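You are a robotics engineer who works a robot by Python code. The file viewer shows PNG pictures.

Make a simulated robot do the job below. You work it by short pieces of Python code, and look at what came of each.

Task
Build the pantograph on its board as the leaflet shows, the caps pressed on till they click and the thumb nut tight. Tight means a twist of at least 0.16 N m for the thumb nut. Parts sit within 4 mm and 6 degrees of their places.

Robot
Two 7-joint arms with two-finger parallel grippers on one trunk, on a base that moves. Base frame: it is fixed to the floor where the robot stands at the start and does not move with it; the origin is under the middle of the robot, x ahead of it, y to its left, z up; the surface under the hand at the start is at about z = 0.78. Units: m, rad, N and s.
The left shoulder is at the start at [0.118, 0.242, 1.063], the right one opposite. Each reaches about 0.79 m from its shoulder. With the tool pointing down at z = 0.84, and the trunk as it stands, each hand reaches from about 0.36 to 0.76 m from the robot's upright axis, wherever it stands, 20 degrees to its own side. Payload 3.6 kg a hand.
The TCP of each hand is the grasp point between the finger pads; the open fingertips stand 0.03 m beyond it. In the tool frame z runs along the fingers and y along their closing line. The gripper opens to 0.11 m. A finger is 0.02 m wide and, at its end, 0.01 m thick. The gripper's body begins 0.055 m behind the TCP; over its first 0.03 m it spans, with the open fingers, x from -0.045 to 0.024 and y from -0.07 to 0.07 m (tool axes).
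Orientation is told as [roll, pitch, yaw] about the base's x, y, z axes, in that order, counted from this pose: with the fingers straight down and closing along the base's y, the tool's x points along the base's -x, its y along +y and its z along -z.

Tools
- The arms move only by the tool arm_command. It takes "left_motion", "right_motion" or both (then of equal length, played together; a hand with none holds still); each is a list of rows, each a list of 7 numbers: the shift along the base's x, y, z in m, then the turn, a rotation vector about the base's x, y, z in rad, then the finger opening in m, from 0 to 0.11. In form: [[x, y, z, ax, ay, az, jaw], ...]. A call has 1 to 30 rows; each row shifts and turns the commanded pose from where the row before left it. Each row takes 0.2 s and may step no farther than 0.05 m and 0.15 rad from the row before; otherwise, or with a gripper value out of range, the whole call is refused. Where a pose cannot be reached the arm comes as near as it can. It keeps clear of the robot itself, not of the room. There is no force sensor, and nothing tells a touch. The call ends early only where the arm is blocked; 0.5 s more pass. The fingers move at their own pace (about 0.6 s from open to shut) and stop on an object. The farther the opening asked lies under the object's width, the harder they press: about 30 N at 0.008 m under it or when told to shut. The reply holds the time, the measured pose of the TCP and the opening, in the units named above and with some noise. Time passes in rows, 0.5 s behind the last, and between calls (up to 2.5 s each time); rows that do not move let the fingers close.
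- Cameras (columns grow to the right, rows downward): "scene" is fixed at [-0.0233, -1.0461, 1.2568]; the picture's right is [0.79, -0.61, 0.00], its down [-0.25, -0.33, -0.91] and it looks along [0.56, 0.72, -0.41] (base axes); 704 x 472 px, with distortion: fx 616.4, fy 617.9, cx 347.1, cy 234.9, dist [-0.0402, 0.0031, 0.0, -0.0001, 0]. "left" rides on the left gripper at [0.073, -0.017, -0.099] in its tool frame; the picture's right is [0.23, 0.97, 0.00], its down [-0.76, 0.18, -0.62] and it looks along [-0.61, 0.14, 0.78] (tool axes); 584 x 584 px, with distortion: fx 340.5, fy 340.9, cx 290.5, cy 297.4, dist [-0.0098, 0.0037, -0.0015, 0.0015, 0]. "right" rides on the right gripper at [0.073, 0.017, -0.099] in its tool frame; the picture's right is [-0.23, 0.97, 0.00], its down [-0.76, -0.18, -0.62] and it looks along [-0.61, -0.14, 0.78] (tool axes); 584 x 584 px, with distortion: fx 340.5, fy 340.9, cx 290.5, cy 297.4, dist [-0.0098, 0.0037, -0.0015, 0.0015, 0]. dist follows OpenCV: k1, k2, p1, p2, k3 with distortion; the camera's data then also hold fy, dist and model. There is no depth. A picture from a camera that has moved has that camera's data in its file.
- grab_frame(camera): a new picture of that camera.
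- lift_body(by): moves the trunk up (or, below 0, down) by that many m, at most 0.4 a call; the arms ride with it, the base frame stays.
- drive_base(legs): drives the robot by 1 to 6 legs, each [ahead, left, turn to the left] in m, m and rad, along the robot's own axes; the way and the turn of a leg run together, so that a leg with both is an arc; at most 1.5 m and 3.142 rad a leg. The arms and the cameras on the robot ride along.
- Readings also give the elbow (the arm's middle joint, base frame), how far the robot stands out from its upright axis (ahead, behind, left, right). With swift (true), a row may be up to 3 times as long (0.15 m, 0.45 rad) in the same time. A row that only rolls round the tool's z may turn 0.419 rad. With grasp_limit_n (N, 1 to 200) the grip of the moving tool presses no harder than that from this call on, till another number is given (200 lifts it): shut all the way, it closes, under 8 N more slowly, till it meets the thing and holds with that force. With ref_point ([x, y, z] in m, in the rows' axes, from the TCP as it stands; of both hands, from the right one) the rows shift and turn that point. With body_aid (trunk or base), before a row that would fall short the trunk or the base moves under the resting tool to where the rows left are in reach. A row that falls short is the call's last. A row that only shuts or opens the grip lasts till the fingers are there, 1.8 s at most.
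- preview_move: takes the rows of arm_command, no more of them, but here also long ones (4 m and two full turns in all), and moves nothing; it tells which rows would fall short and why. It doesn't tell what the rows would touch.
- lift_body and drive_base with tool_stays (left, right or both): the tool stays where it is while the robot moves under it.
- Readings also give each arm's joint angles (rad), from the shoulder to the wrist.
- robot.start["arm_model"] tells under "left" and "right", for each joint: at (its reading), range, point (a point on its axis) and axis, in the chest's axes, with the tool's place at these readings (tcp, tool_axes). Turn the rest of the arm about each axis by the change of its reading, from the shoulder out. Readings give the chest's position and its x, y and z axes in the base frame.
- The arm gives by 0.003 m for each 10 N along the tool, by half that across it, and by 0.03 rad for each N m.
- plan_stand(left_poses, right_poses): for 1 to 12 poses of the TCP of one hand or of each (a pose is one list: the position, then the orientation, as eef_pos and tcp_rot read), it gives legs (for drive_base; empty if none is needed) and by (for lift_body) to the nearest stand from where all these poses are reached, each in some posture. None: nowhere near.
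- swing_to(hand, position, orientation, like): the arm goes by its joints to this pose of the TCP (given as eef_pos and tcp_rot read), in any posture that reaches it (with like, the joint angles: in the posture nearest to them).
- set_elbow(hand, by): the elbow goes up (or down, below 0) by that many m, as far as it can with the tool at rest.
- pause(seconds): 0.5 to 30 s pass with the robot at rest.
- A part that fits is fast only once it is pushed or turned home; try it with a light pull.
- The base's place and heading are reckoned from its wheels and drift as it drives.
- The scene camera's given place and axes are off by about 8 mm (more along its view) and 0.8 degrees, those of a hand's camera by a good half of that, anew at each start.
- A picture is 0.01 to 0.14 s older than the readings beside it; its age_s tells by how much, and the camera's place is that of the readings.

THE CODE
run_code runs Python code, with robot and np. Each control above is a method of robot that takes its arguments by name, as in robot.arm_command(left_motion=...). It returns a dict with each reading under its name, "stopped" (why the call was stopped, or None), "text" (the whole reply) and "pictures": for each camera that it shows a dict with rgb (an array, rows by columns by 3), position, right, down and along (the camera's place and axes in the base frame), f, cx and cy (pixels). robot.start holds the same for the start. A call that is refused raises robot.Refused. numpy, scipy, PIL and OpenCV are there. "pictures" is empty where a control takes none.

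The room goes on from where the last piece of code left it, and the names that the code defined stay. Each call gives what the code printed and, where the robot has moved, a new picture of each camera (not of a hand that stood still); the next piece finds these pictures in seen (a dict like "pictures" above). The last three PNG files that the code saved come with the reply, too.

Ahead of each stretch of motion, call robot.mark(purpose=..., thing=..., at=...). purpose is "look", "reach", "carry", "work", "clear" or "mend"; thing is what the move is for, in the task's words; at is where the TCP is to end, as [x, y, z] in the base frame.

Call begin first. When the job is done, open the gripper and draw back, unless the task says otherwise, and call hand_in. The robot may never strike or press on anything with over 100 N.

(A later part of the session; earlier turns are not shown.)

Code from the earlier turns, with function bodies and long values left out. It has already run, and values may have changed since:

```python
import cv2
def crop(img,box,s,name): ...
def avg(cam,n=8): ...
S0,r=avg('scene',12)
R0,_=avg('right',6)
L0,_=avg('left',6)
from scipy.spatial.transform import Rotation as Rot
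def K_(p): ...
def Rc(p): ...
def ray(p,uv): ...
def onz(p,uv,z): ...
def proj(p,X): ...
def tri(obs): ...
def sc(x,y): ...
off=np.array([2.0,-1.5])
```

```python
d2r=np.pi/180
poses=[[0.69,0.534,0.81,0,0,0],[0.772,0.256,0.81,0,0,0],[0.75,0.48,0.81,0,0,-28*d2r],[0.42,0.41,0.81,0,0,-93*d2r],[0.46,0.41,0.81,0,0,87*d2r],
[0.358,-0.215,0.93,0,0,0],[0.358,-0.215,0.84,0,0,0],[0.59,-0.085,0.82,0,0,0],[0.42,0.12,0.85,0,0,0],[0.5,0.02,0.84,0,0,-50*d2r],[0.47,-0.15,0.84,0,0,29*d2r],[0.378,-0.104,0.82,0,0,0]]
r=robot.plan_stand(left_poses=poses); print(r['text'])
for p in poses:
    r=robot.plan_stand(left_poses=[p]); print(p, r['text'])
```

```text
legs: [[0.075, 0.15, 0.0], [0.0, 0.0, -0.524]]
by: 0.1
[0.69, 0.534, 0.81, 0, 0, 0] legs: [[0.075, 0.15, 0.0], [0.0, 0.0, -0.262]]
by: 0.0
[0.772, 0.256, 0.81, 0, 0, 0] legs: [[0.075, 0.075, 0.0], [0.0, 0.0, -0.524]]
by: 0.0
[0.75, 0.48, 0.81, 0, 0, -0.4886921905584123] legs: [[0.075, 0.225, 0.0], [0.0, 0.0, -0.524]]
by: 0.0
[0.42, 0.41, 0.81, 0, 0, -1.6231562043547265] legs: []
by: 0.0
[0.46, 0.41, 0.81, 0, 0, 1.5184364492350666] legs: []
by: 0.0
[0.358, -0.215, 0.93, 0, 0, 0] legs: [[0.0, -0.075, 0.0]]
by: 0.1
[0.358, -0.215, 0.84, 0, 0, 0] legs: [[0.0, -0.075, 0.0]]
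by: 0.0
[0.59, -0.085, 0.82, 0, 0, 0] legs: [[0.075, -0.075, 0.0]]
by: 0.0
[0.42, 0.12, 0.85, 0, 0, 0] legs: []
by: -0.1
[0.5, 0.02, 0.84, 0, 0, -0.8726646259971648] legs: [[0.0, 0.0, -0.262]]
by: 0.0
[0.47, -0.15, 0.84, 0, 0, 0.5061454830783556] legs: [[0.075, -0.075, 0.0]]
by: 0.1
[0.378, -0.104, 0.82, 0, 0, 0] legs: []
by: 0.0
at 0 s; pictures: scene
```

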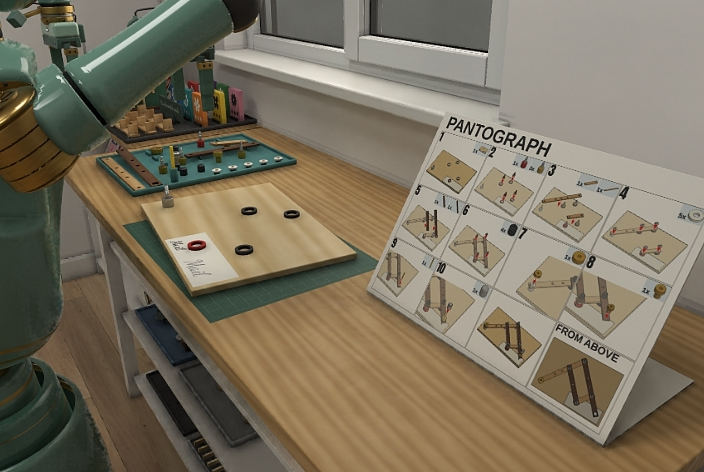

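```python
for i in range(5):
    r=robot.grab_frame(camera='left'); p=r['pictures']['left']; print(p['position'],p['right'],p['along'],p['age_s'],r['text'],r['taken'] if not isinstance(r['taken'],dict) else r['taken'].keys())
crop(S0['rgb'],(0,130,330,472),4,'a.png')
print('leg foot',onz(S0,[(128,396),(139,394)],0))
print(proj(S0,[[0,0,0.3],[0,0,0.4],[0,0,0.5],[0,0,0.6],[0,0,0.77],[0.27,0,0],[0.27,0,0.2],[0.27,0,0.3],[0.2,0.2,0.3],[0.2,0.2,0.1]]))
```

```text
[0.2493 0.3348 1.1463] [-0.2281  0.9736 -0.0022] [ 0.6091  0.1409 -0.7805] 0.12 taken 
[0.2493 0.3348 1.1463] [-0.2281  0.9736 -0.0022] [ 0.6091  0.1409 -0.7805] 0.12 taken 
[0.2493 0.3348 1.1463] [-0.2281  0.9736 -0.0022] [ 0.6091  0.1409 -0.7805] 0.12 taken 
[0.2493 0.3348 1.1463] [-0.2281  0.9736 -0.0022] [ 0.6091  0.1409 -0.7805] 0.12 taken 
[0.2493 0.3348 1.1463] [-0.2281  0.9736 -0.0022] [ 0.6091  0.1409 -0.7805] 0.12 taken 
leg foot [[0.3831 0.6014 0.    ]
 [0.4145 0.5898 0.    ]]
[[ 21.5497 509.9244]
 [  9.1396 470.9515]
 [ -4.119  428.8138]
 [-18.2953 383.1669]
 [-44.7076 296.4067]
 [172.7391 545.7315]
 [161.5096 483.2834]
 [155.4021 448.8646]
 [ 93.0368 412.3196]
 [107.5124 476.4984]]
at 0 s; pictures: a.png
```

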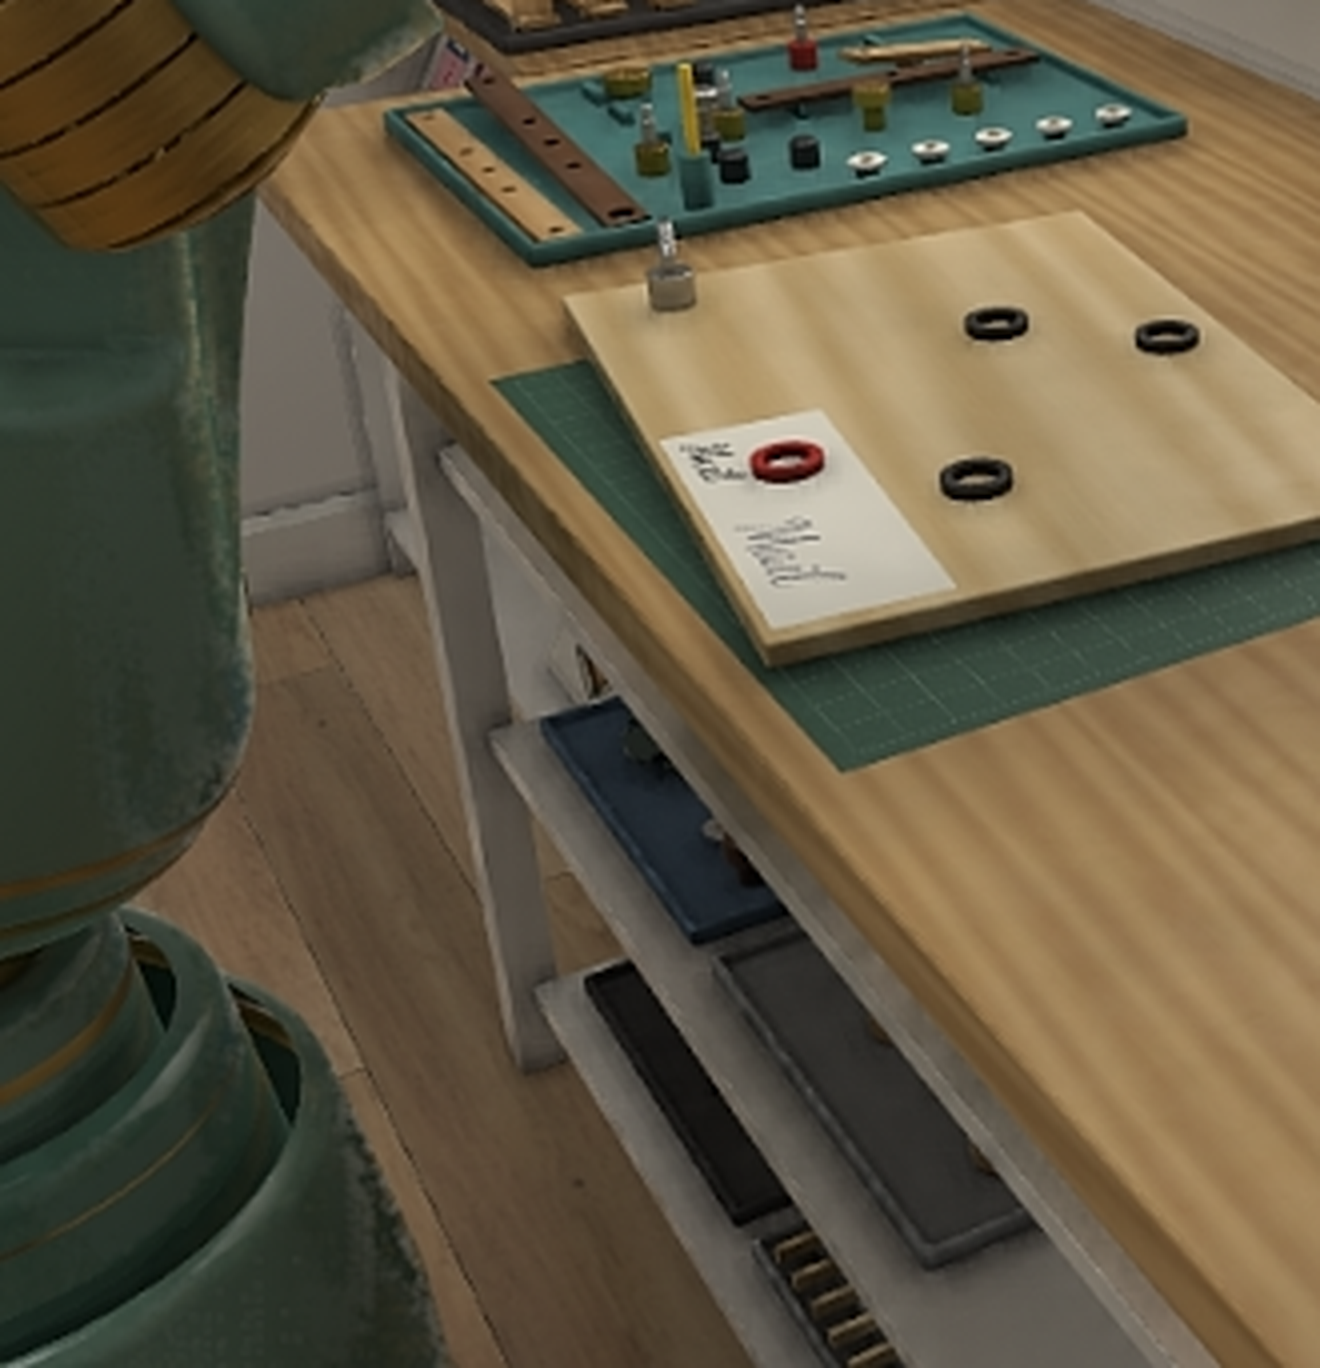

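```python
from scipy.optimize import least_squares
AM=robot.start['arm_model']
R0tool=np.array([[-1,0,0],[0,1,0],[0,0,-1.]])
def rpy2R(rpy): return Rot.from_euler('xyz',rpy).as_matrix()@R0tool
def R2rpy(R): return Rot.from_matrix(R@R0tool.T).as_euler('xyz')
def rod(a,t):
    K=np.array([[0,-a[2],a[1]],[a[2],0,-a[0]],[-a[1],a[0],0]]); return np.eye(3)+np.sin(t)*K+(1-np.cos(t))*K@K
ARM={}
for h in AM:
    m=AM[h]; ax=np.array(m['axis']); ax/=np.linalg.norm(ax,axis=1,keepdims=True)
    ARM[h]=dict(at=np.array(m['at']),ax=ax,pt=np.array(m['point']),rng=np.array(m['range']),tcp=np.array(m['tcp']),Rt=np.array(m['tool_axes']).T)
def fk(h,q,full=False):
    m=ARM[h];R=np.eye(3);t=np.zeros(3);ps=[];axs=[]
    for i in range(7):
        ps.append(R@m['pt'][i]+t);axs.append(R@m['ax'][i])
        Ri=rod(m['ax'][i],q[i]-m['at'][i]); t=t+R@(m['pt'][i]-Ri@m['pt'][i]); R=R@Ri
    p=R@m['tcp']+t;Rt=R@m['Rt']
    if full: return p,Rt,np.array(ps),np.array(axs)
    return p,Rt
def ik(h,p,R,q0,it=60,center=0.05):
    m=ARM[h];q=np.array(q0,float);mid=m['rng'].mean(1);half=(m['rng'][:,1]-m['rng'][:,0])/2
    for k in range(it):
        pp,RR,ps,axs=fk(h,q,True)
        e=np.r_[p-pp,0.3*Rot.from_matrix(R@RR.T).as_rotvec()]
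        J=np.r_[np.cross(axs,pp-ps).T,0.3*axs.T]
        Jp=J.T@np.linalg.inv(J@J.T+1e-4*np.eye(6))
        u=(q-mid)/half
        dq=Jp@e+(np.eye(7)-Jp@J)@(-center*u**5*6 if k<it-8 else np.zeros(7))
        n=np.abs(dq).max()
        if n>0.3:dq*=0.3/n
        q=np.clip(q+dq,m['rng'][:,0],m['rng'][:,1])
    pp,RR,ps,axs=fk(h,q,True)
    err=np.linalg.norm(np.r_[p-pp,0.3*Rot.from_matrix(R@RR.T).as_rotvec()])
    mar=np.minimum(q-m['rng'][:,0],m['rng'][:,1]-q)
    return q,err,mar,ps
Cp=np.array(robot.start['chest position']);CR=np.array(robot.start['chest axes']).T
def tochest(pose,base,Cp=Cp,CR=CR):
    Rb=Rot.from_euler('z',base[2]).as_matrix();cp=np.r_[base[:2],0]+Rb@Cp;cr=Rb@CR
    return cr.T@(np.array(pose[:3])-cp),cr.T@rpy2R(pose[3:]),cp,cr
print(Cp+CR@fk('left',robot.start['left_joint angles'])[0])
names=['red','w5','shortlight','longlight-93','longdark87','pencil hi','pencil','B','pivot','longlight place','longdark place','T','nut']
poses2=poses+[[0.557,0.526,0.81,0,0,0]]
def follow(h,base,a,b,q,n=8):
    for s in np.linspace(0,1,n+1)[1:]:
        ps_=np.array(a)*(1-s)+np.array(b)*s
        p,R,cp,cr=tochest(ps_,base); q,err,mar,ps=ik(h,p,R,q,it=16 if s<1 else 40)
    return q,err,mar,cp+cr@ps[3]
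for base in [(0.04,0.13,-30*d2r),(0.04,0.10,-20*d2r),(0.04,0.17,-40*d2r)]:
    print(base)
    base=np.array(base)
    Rb=Rot.from_euler('z',base[2]).as_matrix()
    st=np.r_[np.r_[base[:2],0]+Rb@np.array(robot.start['left_eef_pos']),0,0,base[2]]
    hub=[0.6,0.25,0.9,0,0,0]
    qh,err,mar,el=follow('left',base,st,hub,robot.start['left_joint angles'],12)
    for n,p in zip(names,poses2):
        q,err,mar,el=follow('left',base,hub,p,qh)
        print('%16s'%n,np.round(q,2),'err %.4f'%err,'mar %.2f'%mar.min(),mar.argmin(),np.round(el,2))
```

```text
[0.3202 0.3501 1.0474]
(0.04, 0.13, -0.5235987755982988)
             red [ 0.97  1.73 -1.07  1.38  2.19 -1.47  0.6 ] err 0.0000 mar 0.67 4 [0.42 0.55 1.09]
              w5 [-0.9   2.19  0.68  1.29  2.35 -1.31  1.03] err 0.0000 mar 0.25 0 [0.55 0.4  1.12]
      shortlight [-0.56  1.77  0.4   1.18  2.29 -1.44  0.13] err 0.0000 mar 0.57 4 [0.48 0.51 1.09]
    longlight-93 [ 0.93  2.33 -1.48  2.51  1.54 -0.88 -0.43] err 0.0562 mar 0.00 3 [0.29 0.55 1.22]
      longdark87 [ 0.68  2.27 -1.24  2.5   1.63 -0.76  2.67] err 0.0000 mar 0.01 3 [0.34 0.53 1.23]
       pencil hi [-0.95  2.57  1.4   1.75  2.34 -1.56  2.74] err 0.3216 mar 0.00 1 [0.56 0.28 1.15]
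          pencil [-1.15  2.57  1.34  1.79  2.09 -1.53  2.83] err 0.3393 mar 0.00 0 [0.57 0.27 1.1 ]
               B [-1.15  2.57  1.24  1.48  2.15 -1.53  2.06] err 0.1227 mar 0.00 0 [0.57 0.27 1.09]
           pivot [-0.66  2.45  0.8   2.51  1.89 -1.17  2.53] err 0.0281 mar 0.00 3 [0.54 0.33 1.2 ]
 longlight place [-0.92  2.57  1.02  2.08  2.07 -1.33  1.43] err 0.0041 mar 0.00 1 [0.56 0.28 1.15]
  longdark place [-1.15  2.57  1.29  1.68  2.14 -1.53  2.97] err 0.2153 mar 0.00 1 [0.57 0.27 1.09]
               T [-1.15  2.57  1.3   2.    2.   -1.53  2.82] err 0.2028 mar 0.00 0 [0.57 0.27 1.09]
             nut [ 1.16  2.11 -1.46  1.94  2.06 -1.18  0.65] err 0.0000 mar 0.46 1 [0.31 0.58 1.15]
(0.04, 0.1, -0.3490658503988659)
             red [-0.62  1.83  0.44  1.23  2.3  -1.4   0.51] err 0.0000 mar 0.53 0 [0.42 0.54 1.1 ]
              w5 [-1.08  2.42  0.9   1.09  2.38 -1.41  0.98] err 0.0000 mar 0.07 0 [0.53 0.38 1.1 ]
      shortlight [-0.96  2.07  0.69  0.99  2.45 -1.41  0.01] err 0.0000 mar 0.19 0 [0.48 0.48 1.1 ]
    longlight-93 [-0.77  0.91  0.97  2.51  2.   -2.15 -0.14] err 0.0140 mar 0.00 3 [0.19 0.58 0.96]
      longdark87 [ 0.35  2.19 -0.81  2.43  1.73 -0.77  2.65] err 0.0000 mar 0.09 3 [0.33 0.53 1.23]
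       pencil hi [-0.92  2.57  1.42  1.82  2.31 -1.5   2.71] err 0.3730 mar 0.00 1 [0.53 0.34 1.16]
          pencil [-1.15  2.57  1.36  1.86  2.06 -1.52  2.85] err 0.3948 mar 0.00 0 [0.54 0.33 1.1 ]
               B [-1.15  2.57  1.29  1.46  2.14 -1.55  2.03] err 0.2107 mar 0.00 0 [0.54 0.33 1.09]
           pivot [-0.76  2.54  0.93  2.48  1.95 -1.22  2.41] err 0.0000 mar 0.03 1 [0.51 0.35 1.18]
 longlight place [-1.07  2.57  1.21  1.99  2.09 -1.48  1.39] err 0.0543 mar 0.00 1 [0.54 0.33 1.11]
  longdark place [-1.15  2.57  1.31  1.71  2.12 -1.53  2.96] err 0.2833 mar 0.00 0 [0.54 0.33 1.09]
               T [-1.15  2.57  1.32  2.02  1.99 -1.53  2.78] err 0.2590 mar 0.00 0 [0.54 0.33 1.09]
             nut [-0.53  1.16  0.88  1.85  2.01 -2.06  1.  ] err 0.0000 mar 0.62 0 [0.27 0.59 0.98]
(0.04, 0.17, -0.6981317007977318)
             red [ 1.38  1.94 -1.54  1.48  2.18 -1.4   0.6 ] err 0.0000 mar 0.62 1 [0.42 0.56 1.1 ]
              w5 [-0.68  1.97  0.48  1.43  2.27 -1.31  1.12] err 0.0000 mar 0.47 0 [0.56 0.42 1.12]
      shortlight [ 1.14  1.73 -1.23  1.32  2.2  -1.48  0.21] err 0.0000 mar 0.66 4 [0.48 0.53 1.09]
    longlight-93 [ 0.71  2.49 -1.62  2.51  1.25 -0.53 -0.33] err 0.0927 mar 0.00 3 [0.35 0.51 1.27]
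      longdark87 [ 0.85  2.4  -1.53  2.51  1.54 -0.72  2.7 ] err 0.0301 mar 0.00 3 [0.35 0.53 1.24]
       pencil hi [-0.97  2.57  1.38  1.67  2.36 -1.62  2.76] err 0.2736 mar 0.00 1 [0.58 0.22 1.14]
          pencil [-1.15  2.57  1.33  1.7   2.12 -1.55  2.81] err 0.2878 mar 0.00 0 [0.59 0.22 1.09]
               B [-1.11  2.57  1.12  1.51  2.18 -1.44  2.07] err 0.0470 mar 0.00 1 [0.59 0.22 1.1 ]
           pivot [-0.55  2.37  0.66  2.51  1.86 -1.14  2.63] err 0.0578 mar 0.00 3 [0.56 0.31 1.2 ]
 longlight place [-0.82  2.46  0.89  2.14  2.05 -1.27  1.49] err 0.0000 mar 0.10 1 [0.58 0.26 1.16]
  longdark place [-1.14  2.57  1.26  1.65  2.16 -1.54  2.98] err 0.1528 mar 0.00 1 [0.59 0.22 1.1 ]
               T [-1.15  2.57  1.28  1.97  2.02 -1.53  2.84] err 0.1503 mar 0.00 0 [0.59 0.22 1.09]
             nut [ 1.22  2.31 -1.64  2.01  2.05 -1.07  0.6 ] err 0.0000 mar 0.26 1 [0.33 0.57 1.17]
at 0 s; pictures: none, as the robot has not moved
```

```python
import time
t0=time.time()
def evalstand(base,lift,seed,verbose=True,plist=None,nm=None):
    base=np.array(base);Cp2=Cp+[0,0,lift]
    hub=[0.6,0.2,0.9,0,0,0]
    p,R,cp,cr=tochest(hub,base,Cp2); qh,err,mar,ps=ik('left',p,R,seed,80)
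    if verbose: print('hub',np.round(qh,2),round(err,4))
    out=[]
    for n,b in zip(nm or names,plist or poses2):
        q=qh
        for s in np.linspace(0,1,7)[1:]:
            ps_=np.array(hub)*(1-s)+np.array(b)*s
            p,R,cp,cr=tochest(ps_,base,Cp2); q,err,mar,ps=ik('left',p,R,q,it=14 if s<1 else 30)
        out.append((err,mar.min()))
        if verbose: print('%16s'%n,np.round(q,2),'err %.4f'%err,'mar %.2f'%mar.min(),mar.argmin(),np.round(cp+cr@ps[3],2))
    return out
for seed in [[2.0,0.7,-1.6,1.6,-1.7,1.9,-2.0],[2.0,0.7,1.6,1.6,1.7,-1.9,2.0],[2.0,0.7,1.6,1.6,-1.7,1.9,0]]:
    evalstand((0.04,0.13,-30*d2r),0.08,seed)
print(time.time()-t0)
```

```text
hub [ 1.83  1.27 -1.73  2.09 -2.18  1.71 -2.31] 0.0
             red [ 0.99  1.61 -1.26  1.28 -1.71  1.25 -3.  ] err 0.1013 mar 0.00 6 [0.43 0.54 1.14]
              w5 [ 1.7   1.01 -1.83  1.19 -1.89  1.4  -2.84] err 0.0000 mar 0.16 6 [0.55 0.4  1.11]
      shortlight [ 1.64  1.38 -1.84  1.08 -1.75  1.34 -3.  ] err 0.2462 mar 0.00 6 [0.49 0.5  1.12]
    longlight-93 [ 0.01  2.12 -1.08  2.49 -2.86  0.48 -2.91] err 0.0008 mar 0.00 4 [0.45 0.5  1.27]
      longdark87 [ 0.82  1.98 -1.5   2.39 -2.28  0.82 -0.66] err 0.0000 mar 0.13 3 [0.37 0.56 1.23]
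       pencil hi [ 1.97 -0.23 -1.78  1.35 -1.89  1.63 -1.56] err 0.0000 mar 0.17 1 [0.47 0.05 1.17]
          pencil [ 1.76 -0.26 -1.86  1.27 -2.02  1.54 -1.53] err 0.0000 mar 0.15 1 [0.46 0.04 1.11]
               B [ 1.77  0.3  -1.89  1.33 -1.98  1.44 -1.99] err 0.0000 mar 0.67 2 [0.56 0.19 1.11]
           pivot [ 1.76  0.87 -1.94  2.49 -2.45  1.62 -1.42] err 0.0000 mar 0.02 3 [0.56 0.36 1.11]
 longlight place [ 1.92  0.58 -2.04  2.01 -2.09  1.36 -2.43] err 0.0000 mar 0.50 3 [0.58 0.27 1.15]
  longdark place [ 1.8   0.07 -1.88  1.43 -2.01  1.49 -1.17] err 0.0000 mar 0.47 1 [0.53 0.12 1.12]
               T [ 1.8   0.07 -1.95  1.78 -2.12  1.43 -1.28] err 0.0000 mar 0.47 1 [0.53 0.12 1.12]
             nut [ 0.72  1.96 -1.38  1.85 -1.54  0.73 -2.99] err 0.0000 mar 0.01 6 [0.38 0.56 1.23]
hub [ 2.83  0.29  2.57  2.22  2.74 -0.39  0.83] 0.2167
             red [ 2.97  1.36  2.57  1.31  2.36 -1.02  0.34] err 0.1119 mar 0.00 0 [0.45 0.53 1.18]
              w5 [ 2.41  0.5   2.57  1.39  2.86 -0.88  0.49] err 0.3167 mar 0.00 2 [0.55 0.3  1.26]
      shortlight [ 2.46  0.98  2.57  1.18  2.86 -0.93 -0.39] err 0.2143 mar 0.00 2 [0.52 0.44 1.22]
    longlight-93 [ 1.7   0.04  2.18  2.49  1.67  1.61 -1.08] err 0.0000 mar 0.02 3 [0.54 0.16 1.08]
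      longdark87 [1.98 0.17 2.25 2.39 1.71 1.19 2.21] err 0.0000 mar 0.13 3 [0.56 0.19 1.16]
       pencil hi [ 1.66 -0.29  1.1   0.28  2.86 -2.86  0.44] err 1.0086 mar 0.00 4 [0.49 0.07 1.1 ]
          pencil [ 2.87 -0.4   2.57  2.06  2.86 -1.89  0.45] err 0.8769 mar 0.00 1 [0.36 0.1  1.38]
               B [ 2.96 -0.32  2.57  2.3   2.86 -0.54  1.53] err 0.5922 mar 0.00 2 [0.35 0.13 1.4 ]
           pivot [ 2.57 -0.4   2.57  2.51  1.92  0.76  1.71] err 0.2383 mar 0.00 1 [0.41 0.07 1.32]
 longlight place [ 2.97 -0.32  2.57  2.51  2.3  -0.04  1.07] err 0.4879 mar 0.00 0 [0.35 0.13 1.4 ]
  longdark place [ 2.93 -0.4   2.57  1.98  2.86 -1.78  1.38] err 0.7837 mar 0.00 1 [0.35 0.11 1.39]
               T [ 2.93 -0.4   2.57  2.51  2.13  0.63  2.19] err 0.5927 mar 0.00 1 [0.35 0.11 1.39]
             nut [ 2.97  1.01  2.17  1.85  2.75 -0.31 -0.2 ] err 0.0270 mar 0.00 0 [0.47 0.48 1.27]
hub [ 1.82  1.27 -1.72  2.09 -2.19  1.71 -2.31] 0.0
             red [ 0.99  1.61 -1.26  1.28 -1.71  1.25 -3.  ] err 0.1013 mar 0.00 6 [0.43 0.54 1.14]
              w5 [ 1.7   1.01 -1.83  1.19 -1.89  1.4  -2.84] err 0.0000 mar 0.16 6 [0.55 0.4  1.11]
      shortlight [ 1.64  1.38 -1.84  1.08 -1.75  1.34 -3.  ] err 0.2462 mar 0.00 6 [0.49 0.5  1.12]
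    longlight-93 [ 0.01  2.12 -1.08  2.49 -2.86  0.48 -2.91] err 0.0008 mar 0.00 4 [0.45 0.5  1.27]
      longdark87 [ 0.82  1.98 -1.5   2.39 -2.28  0.82 -0.66] err 0.0000 mar 0.13 3 [0.37 0.56 1.23]
       pencil hi [ 1.97 -0.23 -1.78  1.35 -1.89  1.63 -1.56] err 0.0000 mar 0.17 1 [0.47 0.05 1.17]
          pencil [ 1.76 -0.26 -1.86  1.27 -2.02  1.54 -1.53] err 0.0000 mar 0.15 1 [0.46 0.04 1.11]
               B [ 1.77  0.3  -1.89  1.33 -1.98  1.44 -1.99] err 0.0000 mar 0.67 2 [0.56 0.19 1.11]
           pivot [ 1.76  0.87 -1.94  2.49 -2.45  1.62 -1.42] err 0.0000 mar 0.02 3 [0.56 0.36 1.11]
 longlight place [ 1.92  0.58 -2.04  2.01 -2.09  1.36 -2.43] err 0.0000 mar 0.50 3 [0.58 0.27 1.15]
  longdark place [ 1.8   0.07 -1.88  1.43 -2.01  1.49 -1.17] err 0.0000 mar 0.47 1 [0.53 0.12 1.12]
               T [ 1.8   0.07 -1.95  1.78 -2.12  1.43 -1.28] err 0.0000 mar 0.47 1 [0.53 0.12 1.12]
             nut [ 0.72  1.96 -1.38  1.85 -1.54  0.73 -2.99] err 0.0000 mar 0.01 6 [0.38 0.56 1.23]
2.816716432571411
at 0 s; pictures: none, as the robot has not moved
```

```python
seed=[1.8,1.0,-1.8,1.8,2.2,-1.4,1.0]
for base,l in [((0.04,0.13,-30*d2r),0.08),((0.03,0.10,-25*d2r),0.05),((0.04,0.10,-20*d2r),0.08)]:
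    print(base,l); evalstand(base,l,seed)
```

```text
(0.04, 0.13, -0.5235987755982988) 0.08
hub [ 1.59  1.27 -1.46  2.09  2.01 -1.81  1.91] 0.0
             red [ 1.05  1.6  -1.31  1.28  2.12 -1.25  0.49] err 0.0000 mar 0.75 4 [0.43 0.54 1.14]
              w5 [ 1.31  1.   -1.18  1.19  1.84 -1.68  1.19] err 0.0000 mar 1.02 4 [0.53 0.41 1.05]
      shortlight [ 1.07  1.36 -1.08  1.07  2.01 -1.49  0.14] err 0.0000 mar 0.86 4 [0.48 0.5  1.09]
    longlight-93 [ 0.7   2.03 -1.54  2.49  1.02 -0.73 -0.05] err 0.0000 mar 0.02 3 [0.37 0.56 1.24]
      longdark87 [ 1.1   1.99 -1.7   2.39  1.35 -0.95  2.87] err 0.0000 mar 0.12 3 [0.35 0.58 1.21]
       pencil hi [ 1.93 -0.22 -1.74  1.35  2.21 -1.69  2.59] err 0.0000 mar 0.18 1 [0.47 0.05 1.16]
          pencil [ 1.63 -0.23 -1.7   1.27  1.92 -1.72  2.58] err 0.0000 mar 0.17 1 [0.46 0.05 1.07]
               B [ 1.53  0.33 -1.51  1.33  1.83 -1.76  2.07] err 0.0000 mar 0.73 1 [0.55 0.2  1.05]
           pivot [ 1.57  0.9  -1.74  2.49  1.71 -1.79  2.71] err 0.0000 mar 0.02 3 [0.55 0.37 1.08]
 longlight place [ 1.55  0.66 -1.6   2.01  1.82 -1.79  1.58] err 0.0000 mar 0.50 3 [0.57 0.3  1.06]
  longdark place [ 1.8   0.07 -1.87  1.43  2.   -1.5   2.84] err 0.0000 mar 0.17 6 [0.53 0.12 1.12]
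               T [ 1.69  0.1  -1.84  1.78  1.82 -1.58  2.72] err 0.0000 mar 0.28 6 [0.53 0.13 1.09]
             nut [ 1.    1.95 -1.55  1.85  1.92 -0.87  0.6 ] err 0.0000 mar 0.61 1 [0.36 0.57 1.21]
(0.03, 0.1, -0.4363323129985824) 0.05
hub [ 1.74  1.2  -1.52  2.02  2.11 -1.87  1.85] 0.0
             red [ 1.16  1.48 -1.2   1.15  2.08 -1.5   0.52] err 0.0000 mar 0.78 4 [0.41 0.53 1.09]
              w5 [ 1.43  0.89 -1.2   1.07  1.88 -1.78  1.13] err 0.0000 mar 0.98 4 [0.52 0.39 1.03]
      shortlight [ 1.24  1.21 -1.04  0.91  1.95 -1.69  0.12] err 0.0000 mar 0.88 3 [0.46 0.48 1.05]
    longlight-93 [ 0.94  2.07 -1.51  2.46  1.42 -0.92 -0.37] err 0.0000 mar 0.05 3 [0.29 0.56 1.21]
      longdark87 [ 0.97  1.99 -1.43  2.35  1.57 -1.01  2.71] err 0.0000 mar 0.16 3 [0.31 0.56 1.19]
       pencil hi [ 2.01 -0.24 -1.72  1.39  2.29 -1.7   2.55] err 0.0000 mar 0.16 1 [0.46 0.05 1.16]
          pencil [ 1.74 -0.24 -1.73  1.34  2.01 -1.71  2.56] err 0.0000 mar 0.16 1 [0.46 0.05 1.08]
               B [ 1.61  0.29 -1.53  1.32  1.91 -1.79  2.04] err 0.0000 mar 0.69 1 [0.53 0.2  1.04]
           pivot [ 1.75  0.9  -1.79  2.5   1.83 -1.74  2.59] err 0.0000 mar 0.02 3 [0.53 0.38 1.08]
 longlight place [ 1.66  0.63 -1.63  2.01  1.92 -1.79  1.51] err 0.0000 mar 0.50 3 [0.55 0.3  1.06]
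  longdark place [ 1.88  0.04 -1.88  1.46  2.08 -1.5   2.78] err 0.0000 mar 0.22 6 [0.52 0.12 1.11]
               T [ 1.82  0.08 -1.87  1.83  1.91 -1.53  2.66] err 0.0000 mar 0.34 6 [0.52 0.13 1.09]
             nut [ 1.16  1.89 -1.49  1.78  1.99 -1.14  0.61] err 0.0000 mar 0.67 1 [0.32 0.57 1.16]
(0.04, 0.1, -0.3490658503988659) 0.08
hub [ 1.68  1.05 -1.54  1.97  2.02 -1.81  1.84] 0.0
             red [ 1.12  1.33 -1.11  1.13  1.97 -1.52  0.56] err 0.0000 mar 0.89 4 [0.41 0.54 1.09]
              w5 [ 1.4   0.72 -1.17  0.97  1.78 -1.75  1.09] err 0.0000 mar 0.93 3 [0.51 0.38 1.04]
      shortlight [ 1.25  1.05 -1.02  0.86  1.85 -1.68  0.11] err 0.0000 mar 0.82 3 [0.47 0.48 1.06]
    longlight-93 [ 0.84  1.88 -1.41  2.43  1.31 -0.99 -0.23] err 0.0000 mar 0.09 3 [0.31 0.59 1.2 ]
      longdark87 [ 1.    1.8  -1.43  2.32  1.48 -1.11  2.82] err 0.0000 mar 0.18 6 [0.32 0.59 1.18]
       pencil hi [ 1.88 -0.37 -1.68  1.27  2.18 -1.76  2.53] err 0.0000 mar 0.03 1 [0.45 0.06 1.15]
          pencil [ 1.55 -0.38 -1.66  1.19  1.87 -1.8   2.5 ] err 0.0000 mar 0.02 1 [0.43 0.06 1.06]
               B [ 1.52  0.12 -1.48  1.17  1.81 -1.79  1.96] err 0.0000 mar 0.52 1 [0.51 0.19 1.04]
           pivot [ 1.63  0.75 -1.78  2.41  1.74 -1.75  2.58] err 0.0000 mar 0.11 3 [0.52 0.39 1.08]
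 longlight place [ 1.58  0.49 -1.63  1.91  1.84 -1.79  1.48] err 0.0000 mar 0.60 3 [0.54 0.31 1.06]
  longdark place [ 1.72 -0.09 -1.79  1.32  1.97 -1.6   2.76] err 0.0000 mar 0.24 6 [0.5  0.13 1.1 ]
               T [ 1.65 -0.03 -1.81  1.71  1.83 -1.64  2.63] err 0.0000 mar 0.37 6 [0.5  0.15 1.07]
             nut [ 1.03  1.74 -1.37  1.76  1.89 -1.12  0.68] err 0.0000 mar 0.75 3 [0.33 0.59 1.17]
at 0 s; pictures: none, as the robot has not moved
```

```python
LOG=[]
def show(r):
    for k in ['stopped','time','left_eef_pos','left_tcp_rot','left_finger_gap','left_joint angles','left_elbow']:
        print(k,r.get(k),end='; ')
    print()
robot.mark(purpose='reach',thing='stand for the tray and the board',at=[0.458,0.273,1.127])
r=robot.drive_base(legs=[[-0.029,0.128,-0.524]]); print(r['text'])
r=robot.lift_body(by=0.08); print(r['text']); LOG.append(r)
```

```text
time: 1.9
left_eef_pos: [0.4604, 0.2665, 1.0471]
left_tcp_rot: [-0.002, 0.001, -0.533]
left_finger_gap: 0.1098
left_joint angles: [0.695, 2.281, -0.047, 2.339, 2.861, -1.71, 1.058]
left_elbow: [0.3041, 0.5076, 1.259]
right_eef_pos: [0.404, -0.0856, 1.0451]
right_tcp_rot: [0.001, 0.001, -0.532]
right_finger_gap: 0.1097
right_joint angles: [2.363, 0.159, -1.616, 1.611, -1.691, 1.939, -2.327]
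right_elbow: [0.2096, -0.2941, 1.2164]
trunk travel left (down, up): [-0.181, 0.582]
robot x, y, heading: [0.0072, 0.1296, -0.531]
stands out: [0.512, 0.307, 0.557, 0.316]
chest position: [0.0898, 0.0776, 1.0677]
chest axes: [[0.8282, -0.4889, -0.2739], [0.5084, 0.8611, 0.0002], [0.2358, -0.1394, 0.9617]]
time: 3.4
left_eef_pos: [0.4596, 0.2666, 1.1258]
left_tcp_rot: [-0.001, 0.0, -0.531]
left_finger_gap: 0.1098
left_joint angles: [0.438, 2.438, -0.049, 2.255, 2.85, -1.508, 0.85]
left_elbow: [0.2796, 0.4832, 1.3831]
right_eef_pos: [0.4056, -0.0857, 1.1227]
right_tcp_rot: [-0.001, 0.007, -0.532]
right_finger_gap: 0.1097
right_joint angles: [2.307, 0.126, -1.726, 1.485, -1.616, 1.883, -2.435]
right_elbow: [0.1823, -0.2689, 1.307]
trunk travel left (down, up): [-0.261, 0.502]
robot x, y, heading: [0.0071, 0.1293, -0.529]
stands out: [0.514, 0.307, 0.521, 0.313]
chest position: [0.0632, 0.0937, 1.1483]
chest axes: [[0.8467, -0.4988, -0.1854], [0.5075, 0.8616, -0.0002], [0.1599, -0.0939, 0.9827]]
at 3 s; pictures: scene, right, left
```

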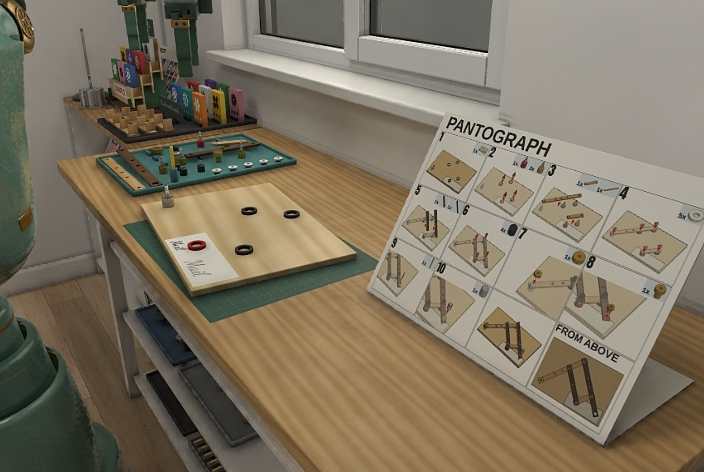

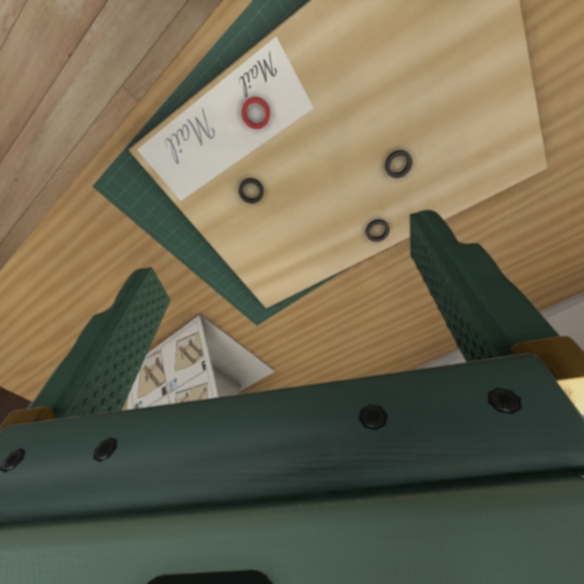

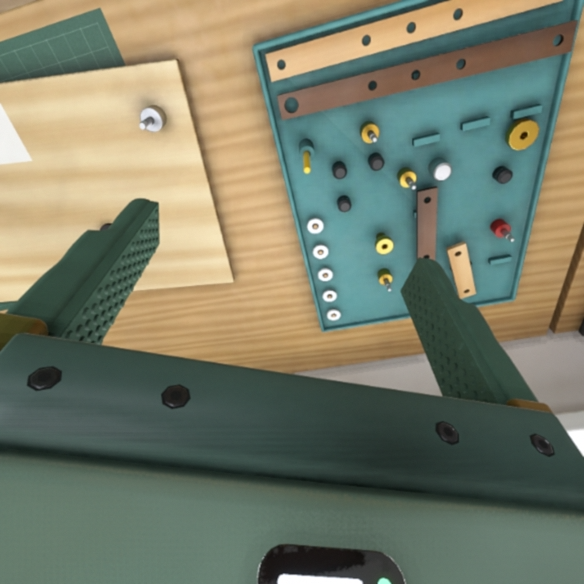

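```python
CUR=dict(r)
L1,_=avg('left',8); R1,_=avg('right',6); S1,_=avg('scene',8)
for k,p in (('l',L1),('r',R1)): print({a:b for a,b in p.items() if a in('position','right','down','along','age_s')})
crop(L1['rgb'],(240,0,584,340),4.4,'a.png')
crop(L1['rgb'],(360,150,540,330),8,'b.png')
```

```text
{'position': array([0.3891, 0.2886, 1.2246]), 'right': array([ 0.2976,  0.9547, -0.0012]), 'down': array([ 0.7475, -0.2322,  0.6225]), 'along': array([ 0.594 , -0.1861, -0.7826]), 'age_s': 0.107}
{'position': array([ 0.3521, -0.0322,  1.221 ]), 'right': array([ 0.6902,  0.7236, -0.0029]), 'down': array([ 0.5705, -0.5418,  0.6172]), 'along': array([ 0.445 , -0.4276, -0.7869]), 'age_s': 0.114}
at 3 s; pictures: a.png, b.png
```

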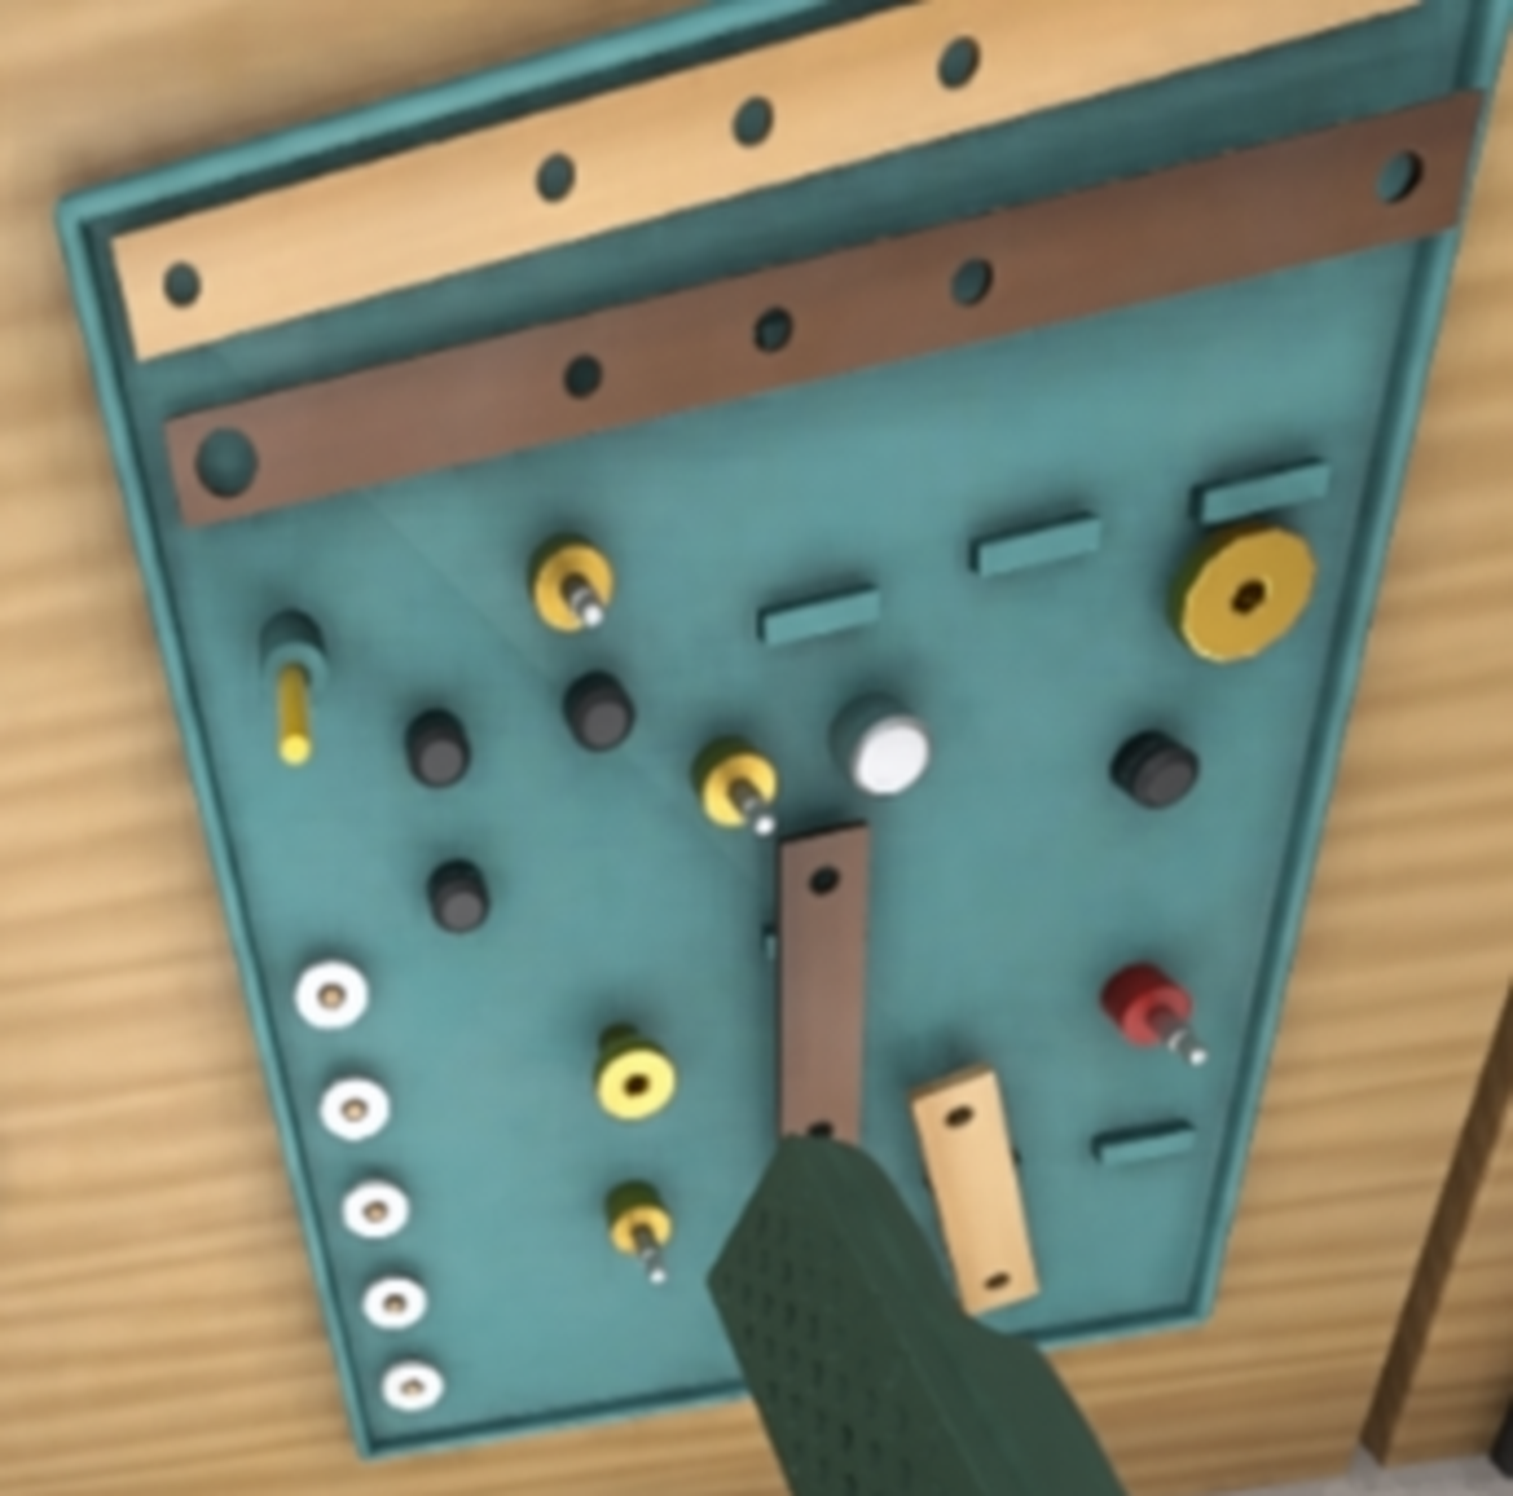

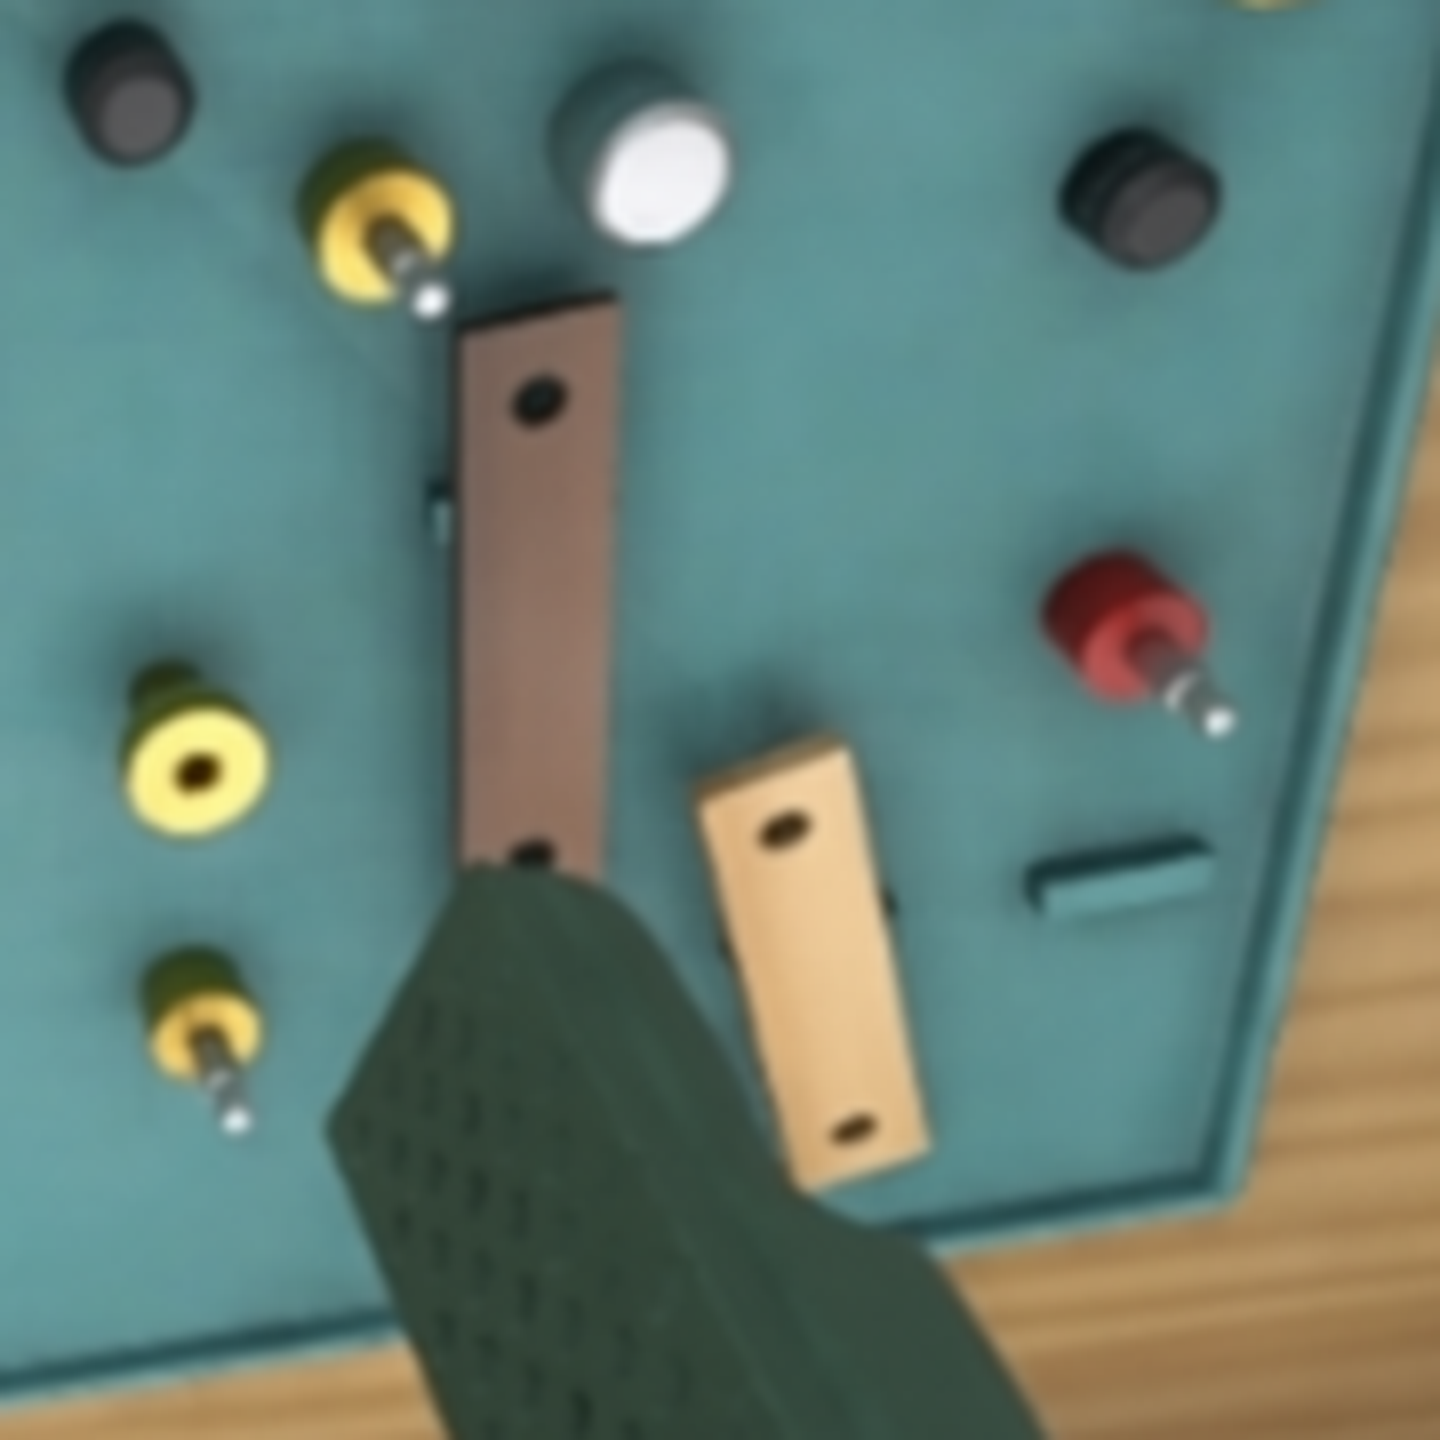

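```python
def pose_of(r,h='left'): return np.array(r[h+'_eef_pos'],float),rpy2R(r[h+'_tcp_rot'])
def Ryaw(deg,roll=0,pitch=0): return rpy2R([roll*d2r,pitch*d2r,deg*d2r])
def rowsto(p0,R0_,way,jaw0):
    rows=[];p=p0.copy();R=R0_.copy()
    for (p1,R1_,j) in way:
        rows.append(list(np.array(p1)-p)+list(Rot.from_matrix(R1_@R.T).as_rotvec())+[j]);p=np.array(p1,float);R=R1_
    return [[float(x) for x in r_] for r_ in rows]
p0,Rr=pose_of(CUR)
r=robot.preview_move(left_motion=rowsto(p0,Rr,[([0.511,0.375,0.9],Ryaw(0),.04),([0.511,0.375,0.81],Ryaw(0),.04),([0.53,0.36,0.92],Ryaw(0),.04),([0.59,-0.085,0.9],Ryaw(-20),.04),([0.378,-0.104,0.83],Ryaw(-30),.04)],.11)); print(r['text'])
r=robot.preview_move(left_motion=rowsto(p0,Rr,[([0.689,0.534,0.9],Ryaw(-90),.04),([0.689,0.534,0.81],Ryaw(-90),.04),([0.689,0.534,0.9],Ryaw(-90),.04),([0.56,0.1,0.92],Ryaw(-60),.04),([0.378,-0.104,0.83],Ryaw(-60),.04)],.11)); print(r['text'])
p0r,Rrr=pose_of(CUR,'right')
r=robot.preview_move(right_motion=rowsto(p0r,Rrr,[([0.16,-0.37,1.16],Ryaw(-80),.11)],.11)); print(r['text'])
print(r.keys())
```

```text
every row is in reach
left hand would fall short: row 5 (row 5: the arm would meet the other arm; short by 0.138 m and 0.0 rad; another posture of the arm reaches the last pose; with body_aid the robot looks for a place from which the rows are in reach)
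every row is in reach
dict_keys(['stopped', 'text', 'every row is in reach', 'pictures'])
at 3 s; pictures: scene
```

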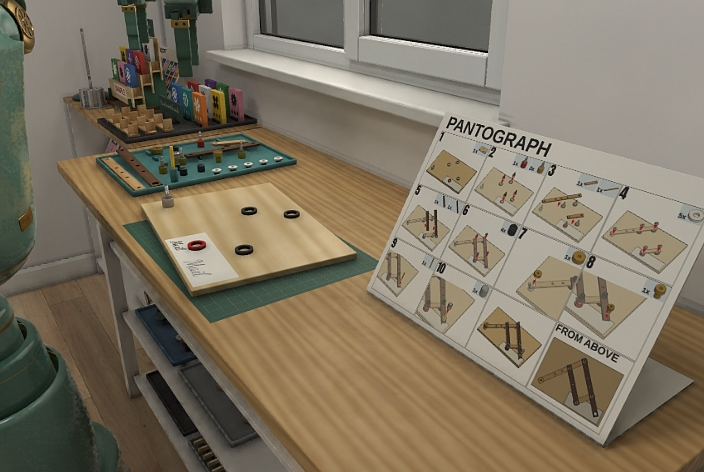

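```python
from scipy.spatial.transform import Slerp
CMD={'left':[np.array([0.4598,0.2666,1.126]),Ryaw(-0.531/d2r),0.11],'right':[np.array(CUR['right_eef_pos']),rpy2R([0,0,-0.531]),0.11]}
def plan(h,way,vmax=0.045,wmax=0.13,blend=0.04,v0=0.4,v1=0.25,n=None,jaw=None,jawspan=(0,1),minrows=1):
    """way: list of (pos,R). smooth path from the commanded pose. returns list of (pos,R,jaw)"""
    p0,R0_,j0=CMD[h]
    pts=[np.array(p0)]+[np.array(w[0],float) for w in way]
    Rs=[R0_]+[w[1] for w in way]
    sl=Slerp(np.arange(len(Rs)),Rot.from_matrix(np.array(Rs)))
    Q=[np.r_[p,i] for i,p in enumerate(pts)]
    dense=[Q[0]]
    def lin(a,b,k=30): return [a+(b-a)*s for s in np.linspace(0,1,k+1)[1:]]
    for i in range(1,len(Q)-1):
        la=np.linalg.norm(Q[i][:3]-Q[i-1][:3])+1e-9;lb=np.linalg.norm(Q[i+1][:3]-Q[i][:3])+1e-9
        a=Q[i]+(Q[i-1]-Q[i])*min(blend/la,0.5);b=Q[i]+(Q[i+1]-Q[i])*min(blend/lb,0.5)
        dense+=lin(dense[-1],a)
        dense+=[(1-s)**2*a+2*s*(1-s)*Q[i]+s*s*b for s in np.linspace(0,1,21)[1:]]
    dense+=lin(dense[-1],Q[-1]);dense=np.array(dense)
    RR=sl(np.clip(dense[:,3],0,len(Rs)-1))
    dp=np.linalg.norm(np.diff(dense[:,:3],axis=0),axis=1);dr=(RR[1:]*RR[:-1].inv()).magnitude()
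    c=np.maximum(dp/vmax,dr/wmax)+1e-9;s=np.r_[0,np.cumsum(c)];L=s[-1]
    sm=(s[1:]+s[:-1])/2
    v=np.minimum(1,np.minimum(np.sqrt(v0**2+0.9*sm),np.sqrt(v1**2+0.6*(L-sm))))
    t=np.r_[0,np.cumsum(c/v)]
    N=max(minrows,int(np.ceil(t[-1]))) if n is None else n
    tt=np.linspace(0,t[-1],N+1)[1:]
    out=[]
    for k,ti in enumerate(tt):
        q=np.array([np.interp(ti,t,dense[:,i]) for i in range(4)])
        if jaw is None: j=j0
        else:
            f=np.clip(((k+1)/N-jawspan[0])/(jawspan[1]-jawspan[0]+1e-9),0,1); j=j0+(jaw-j0)*f
        out.append((q[:3],sl(np.clip(q[3],0,len(Rs)-1)).as_matrix(),j))
    return out
HIST=[]
def send(left=None,right=None,check=True,**kw):
    global CUR
    args={}
    for h,w in(('left',left),('right',right)):
        if w is not None: args[h+'_motion']=rowsto(CMD[h][0],CMD[h][1],w,CMD[h][2])
    if check:
        pr=robot.preview_move(**args)
        if 'every row is in reach' not in pr['text']:
            print('PREVIEW:',pr['text']); raise RuntimeError('not in reach')
    r=robot.arm_command(**args,**kw)
    for h,w in(('left',left),('right',right)):
        if w is not None: CMD[h]=[np.array(w[-1][0]),w[-1][1],w[-1][2]]
    CUR=r
    p,R=pose_of(r);e=(p-CMD['left'][0])*1e3;er=Rot.from_matrix(R@CMD['left'][1].T).as_rotvec()*1e3
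    print('t=%.1f'%r['time'],'stopped',r['stopped'],'pos',p,'rpy',np.round(np.array(r['left_tcp_rot'])/d2r,1),'gap',r['left_finger_gap'],'err mm',np.round(e,1),'mrad',np.round(er,0),'q',np.round(r['left_joint angles'],2),'chest z',r['chest position'][2])
    ex=[l for l in r['text'].split('\n') if not any(l.startswith(k) for k in('time','left_','right_','trunk travel','robot x','stands out','chest'))]
    if ex: print('TEXT:',ex)
    HIST.append(dict(cmd=[np.array(CMD['left'][0]),CMD['left'][1].copy(),CMD['left'][2]],r={k:v for k,v in r.items() if k!='pictures'}))
    return r
V={}
def snap(name,n=6,cam='left'):
    p,_=avg(cam,n); p['read']={k:v for k,v in CUR.items() if k!='pictures'}; p['cmd']=[np.array(CMD['left'][0]),CMD['left'][1].copy(),CMD['left'][2]]
    V[name]=p; return p
L1['read']={k:v for k,v in CUR.items() if k!='pictures'}; L1['cmd']=list(CMD['left']); V['L1']=L1
wr=plan('right',[([0.16,-0.37,1.16],Ryaw(-80))])
wl=plan('left',[([0.60,0.43,1.0],Ryaw(-65))],n=len(wr),jaw=0.075)
print(len(wr))
robot.mark(purpose='reach',thing='red pin',at=[0.689,0.534,0.812])
send(wl,wr); snap('L2');
```

```text
10
t=6.6 stopped None pos [0.5994 0.4301 1.0022] rpy [ -0.1   0.  -65.1] gap 0.075 err mm [-0.6  0.1  2.2] mrad [-1.  2. -3.] q [ 0.73  1.84 -0.63  1.78  2.34 -1.77 -0.01] chest z 1.1488
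TEXT: ["left joints allow a turn about the tool's z of: [3.142, -3.665]", "right joints allow a turn about the tool's z of: [5.585, -0.524]"]
at 7 s; pictures: scene, right, left
```

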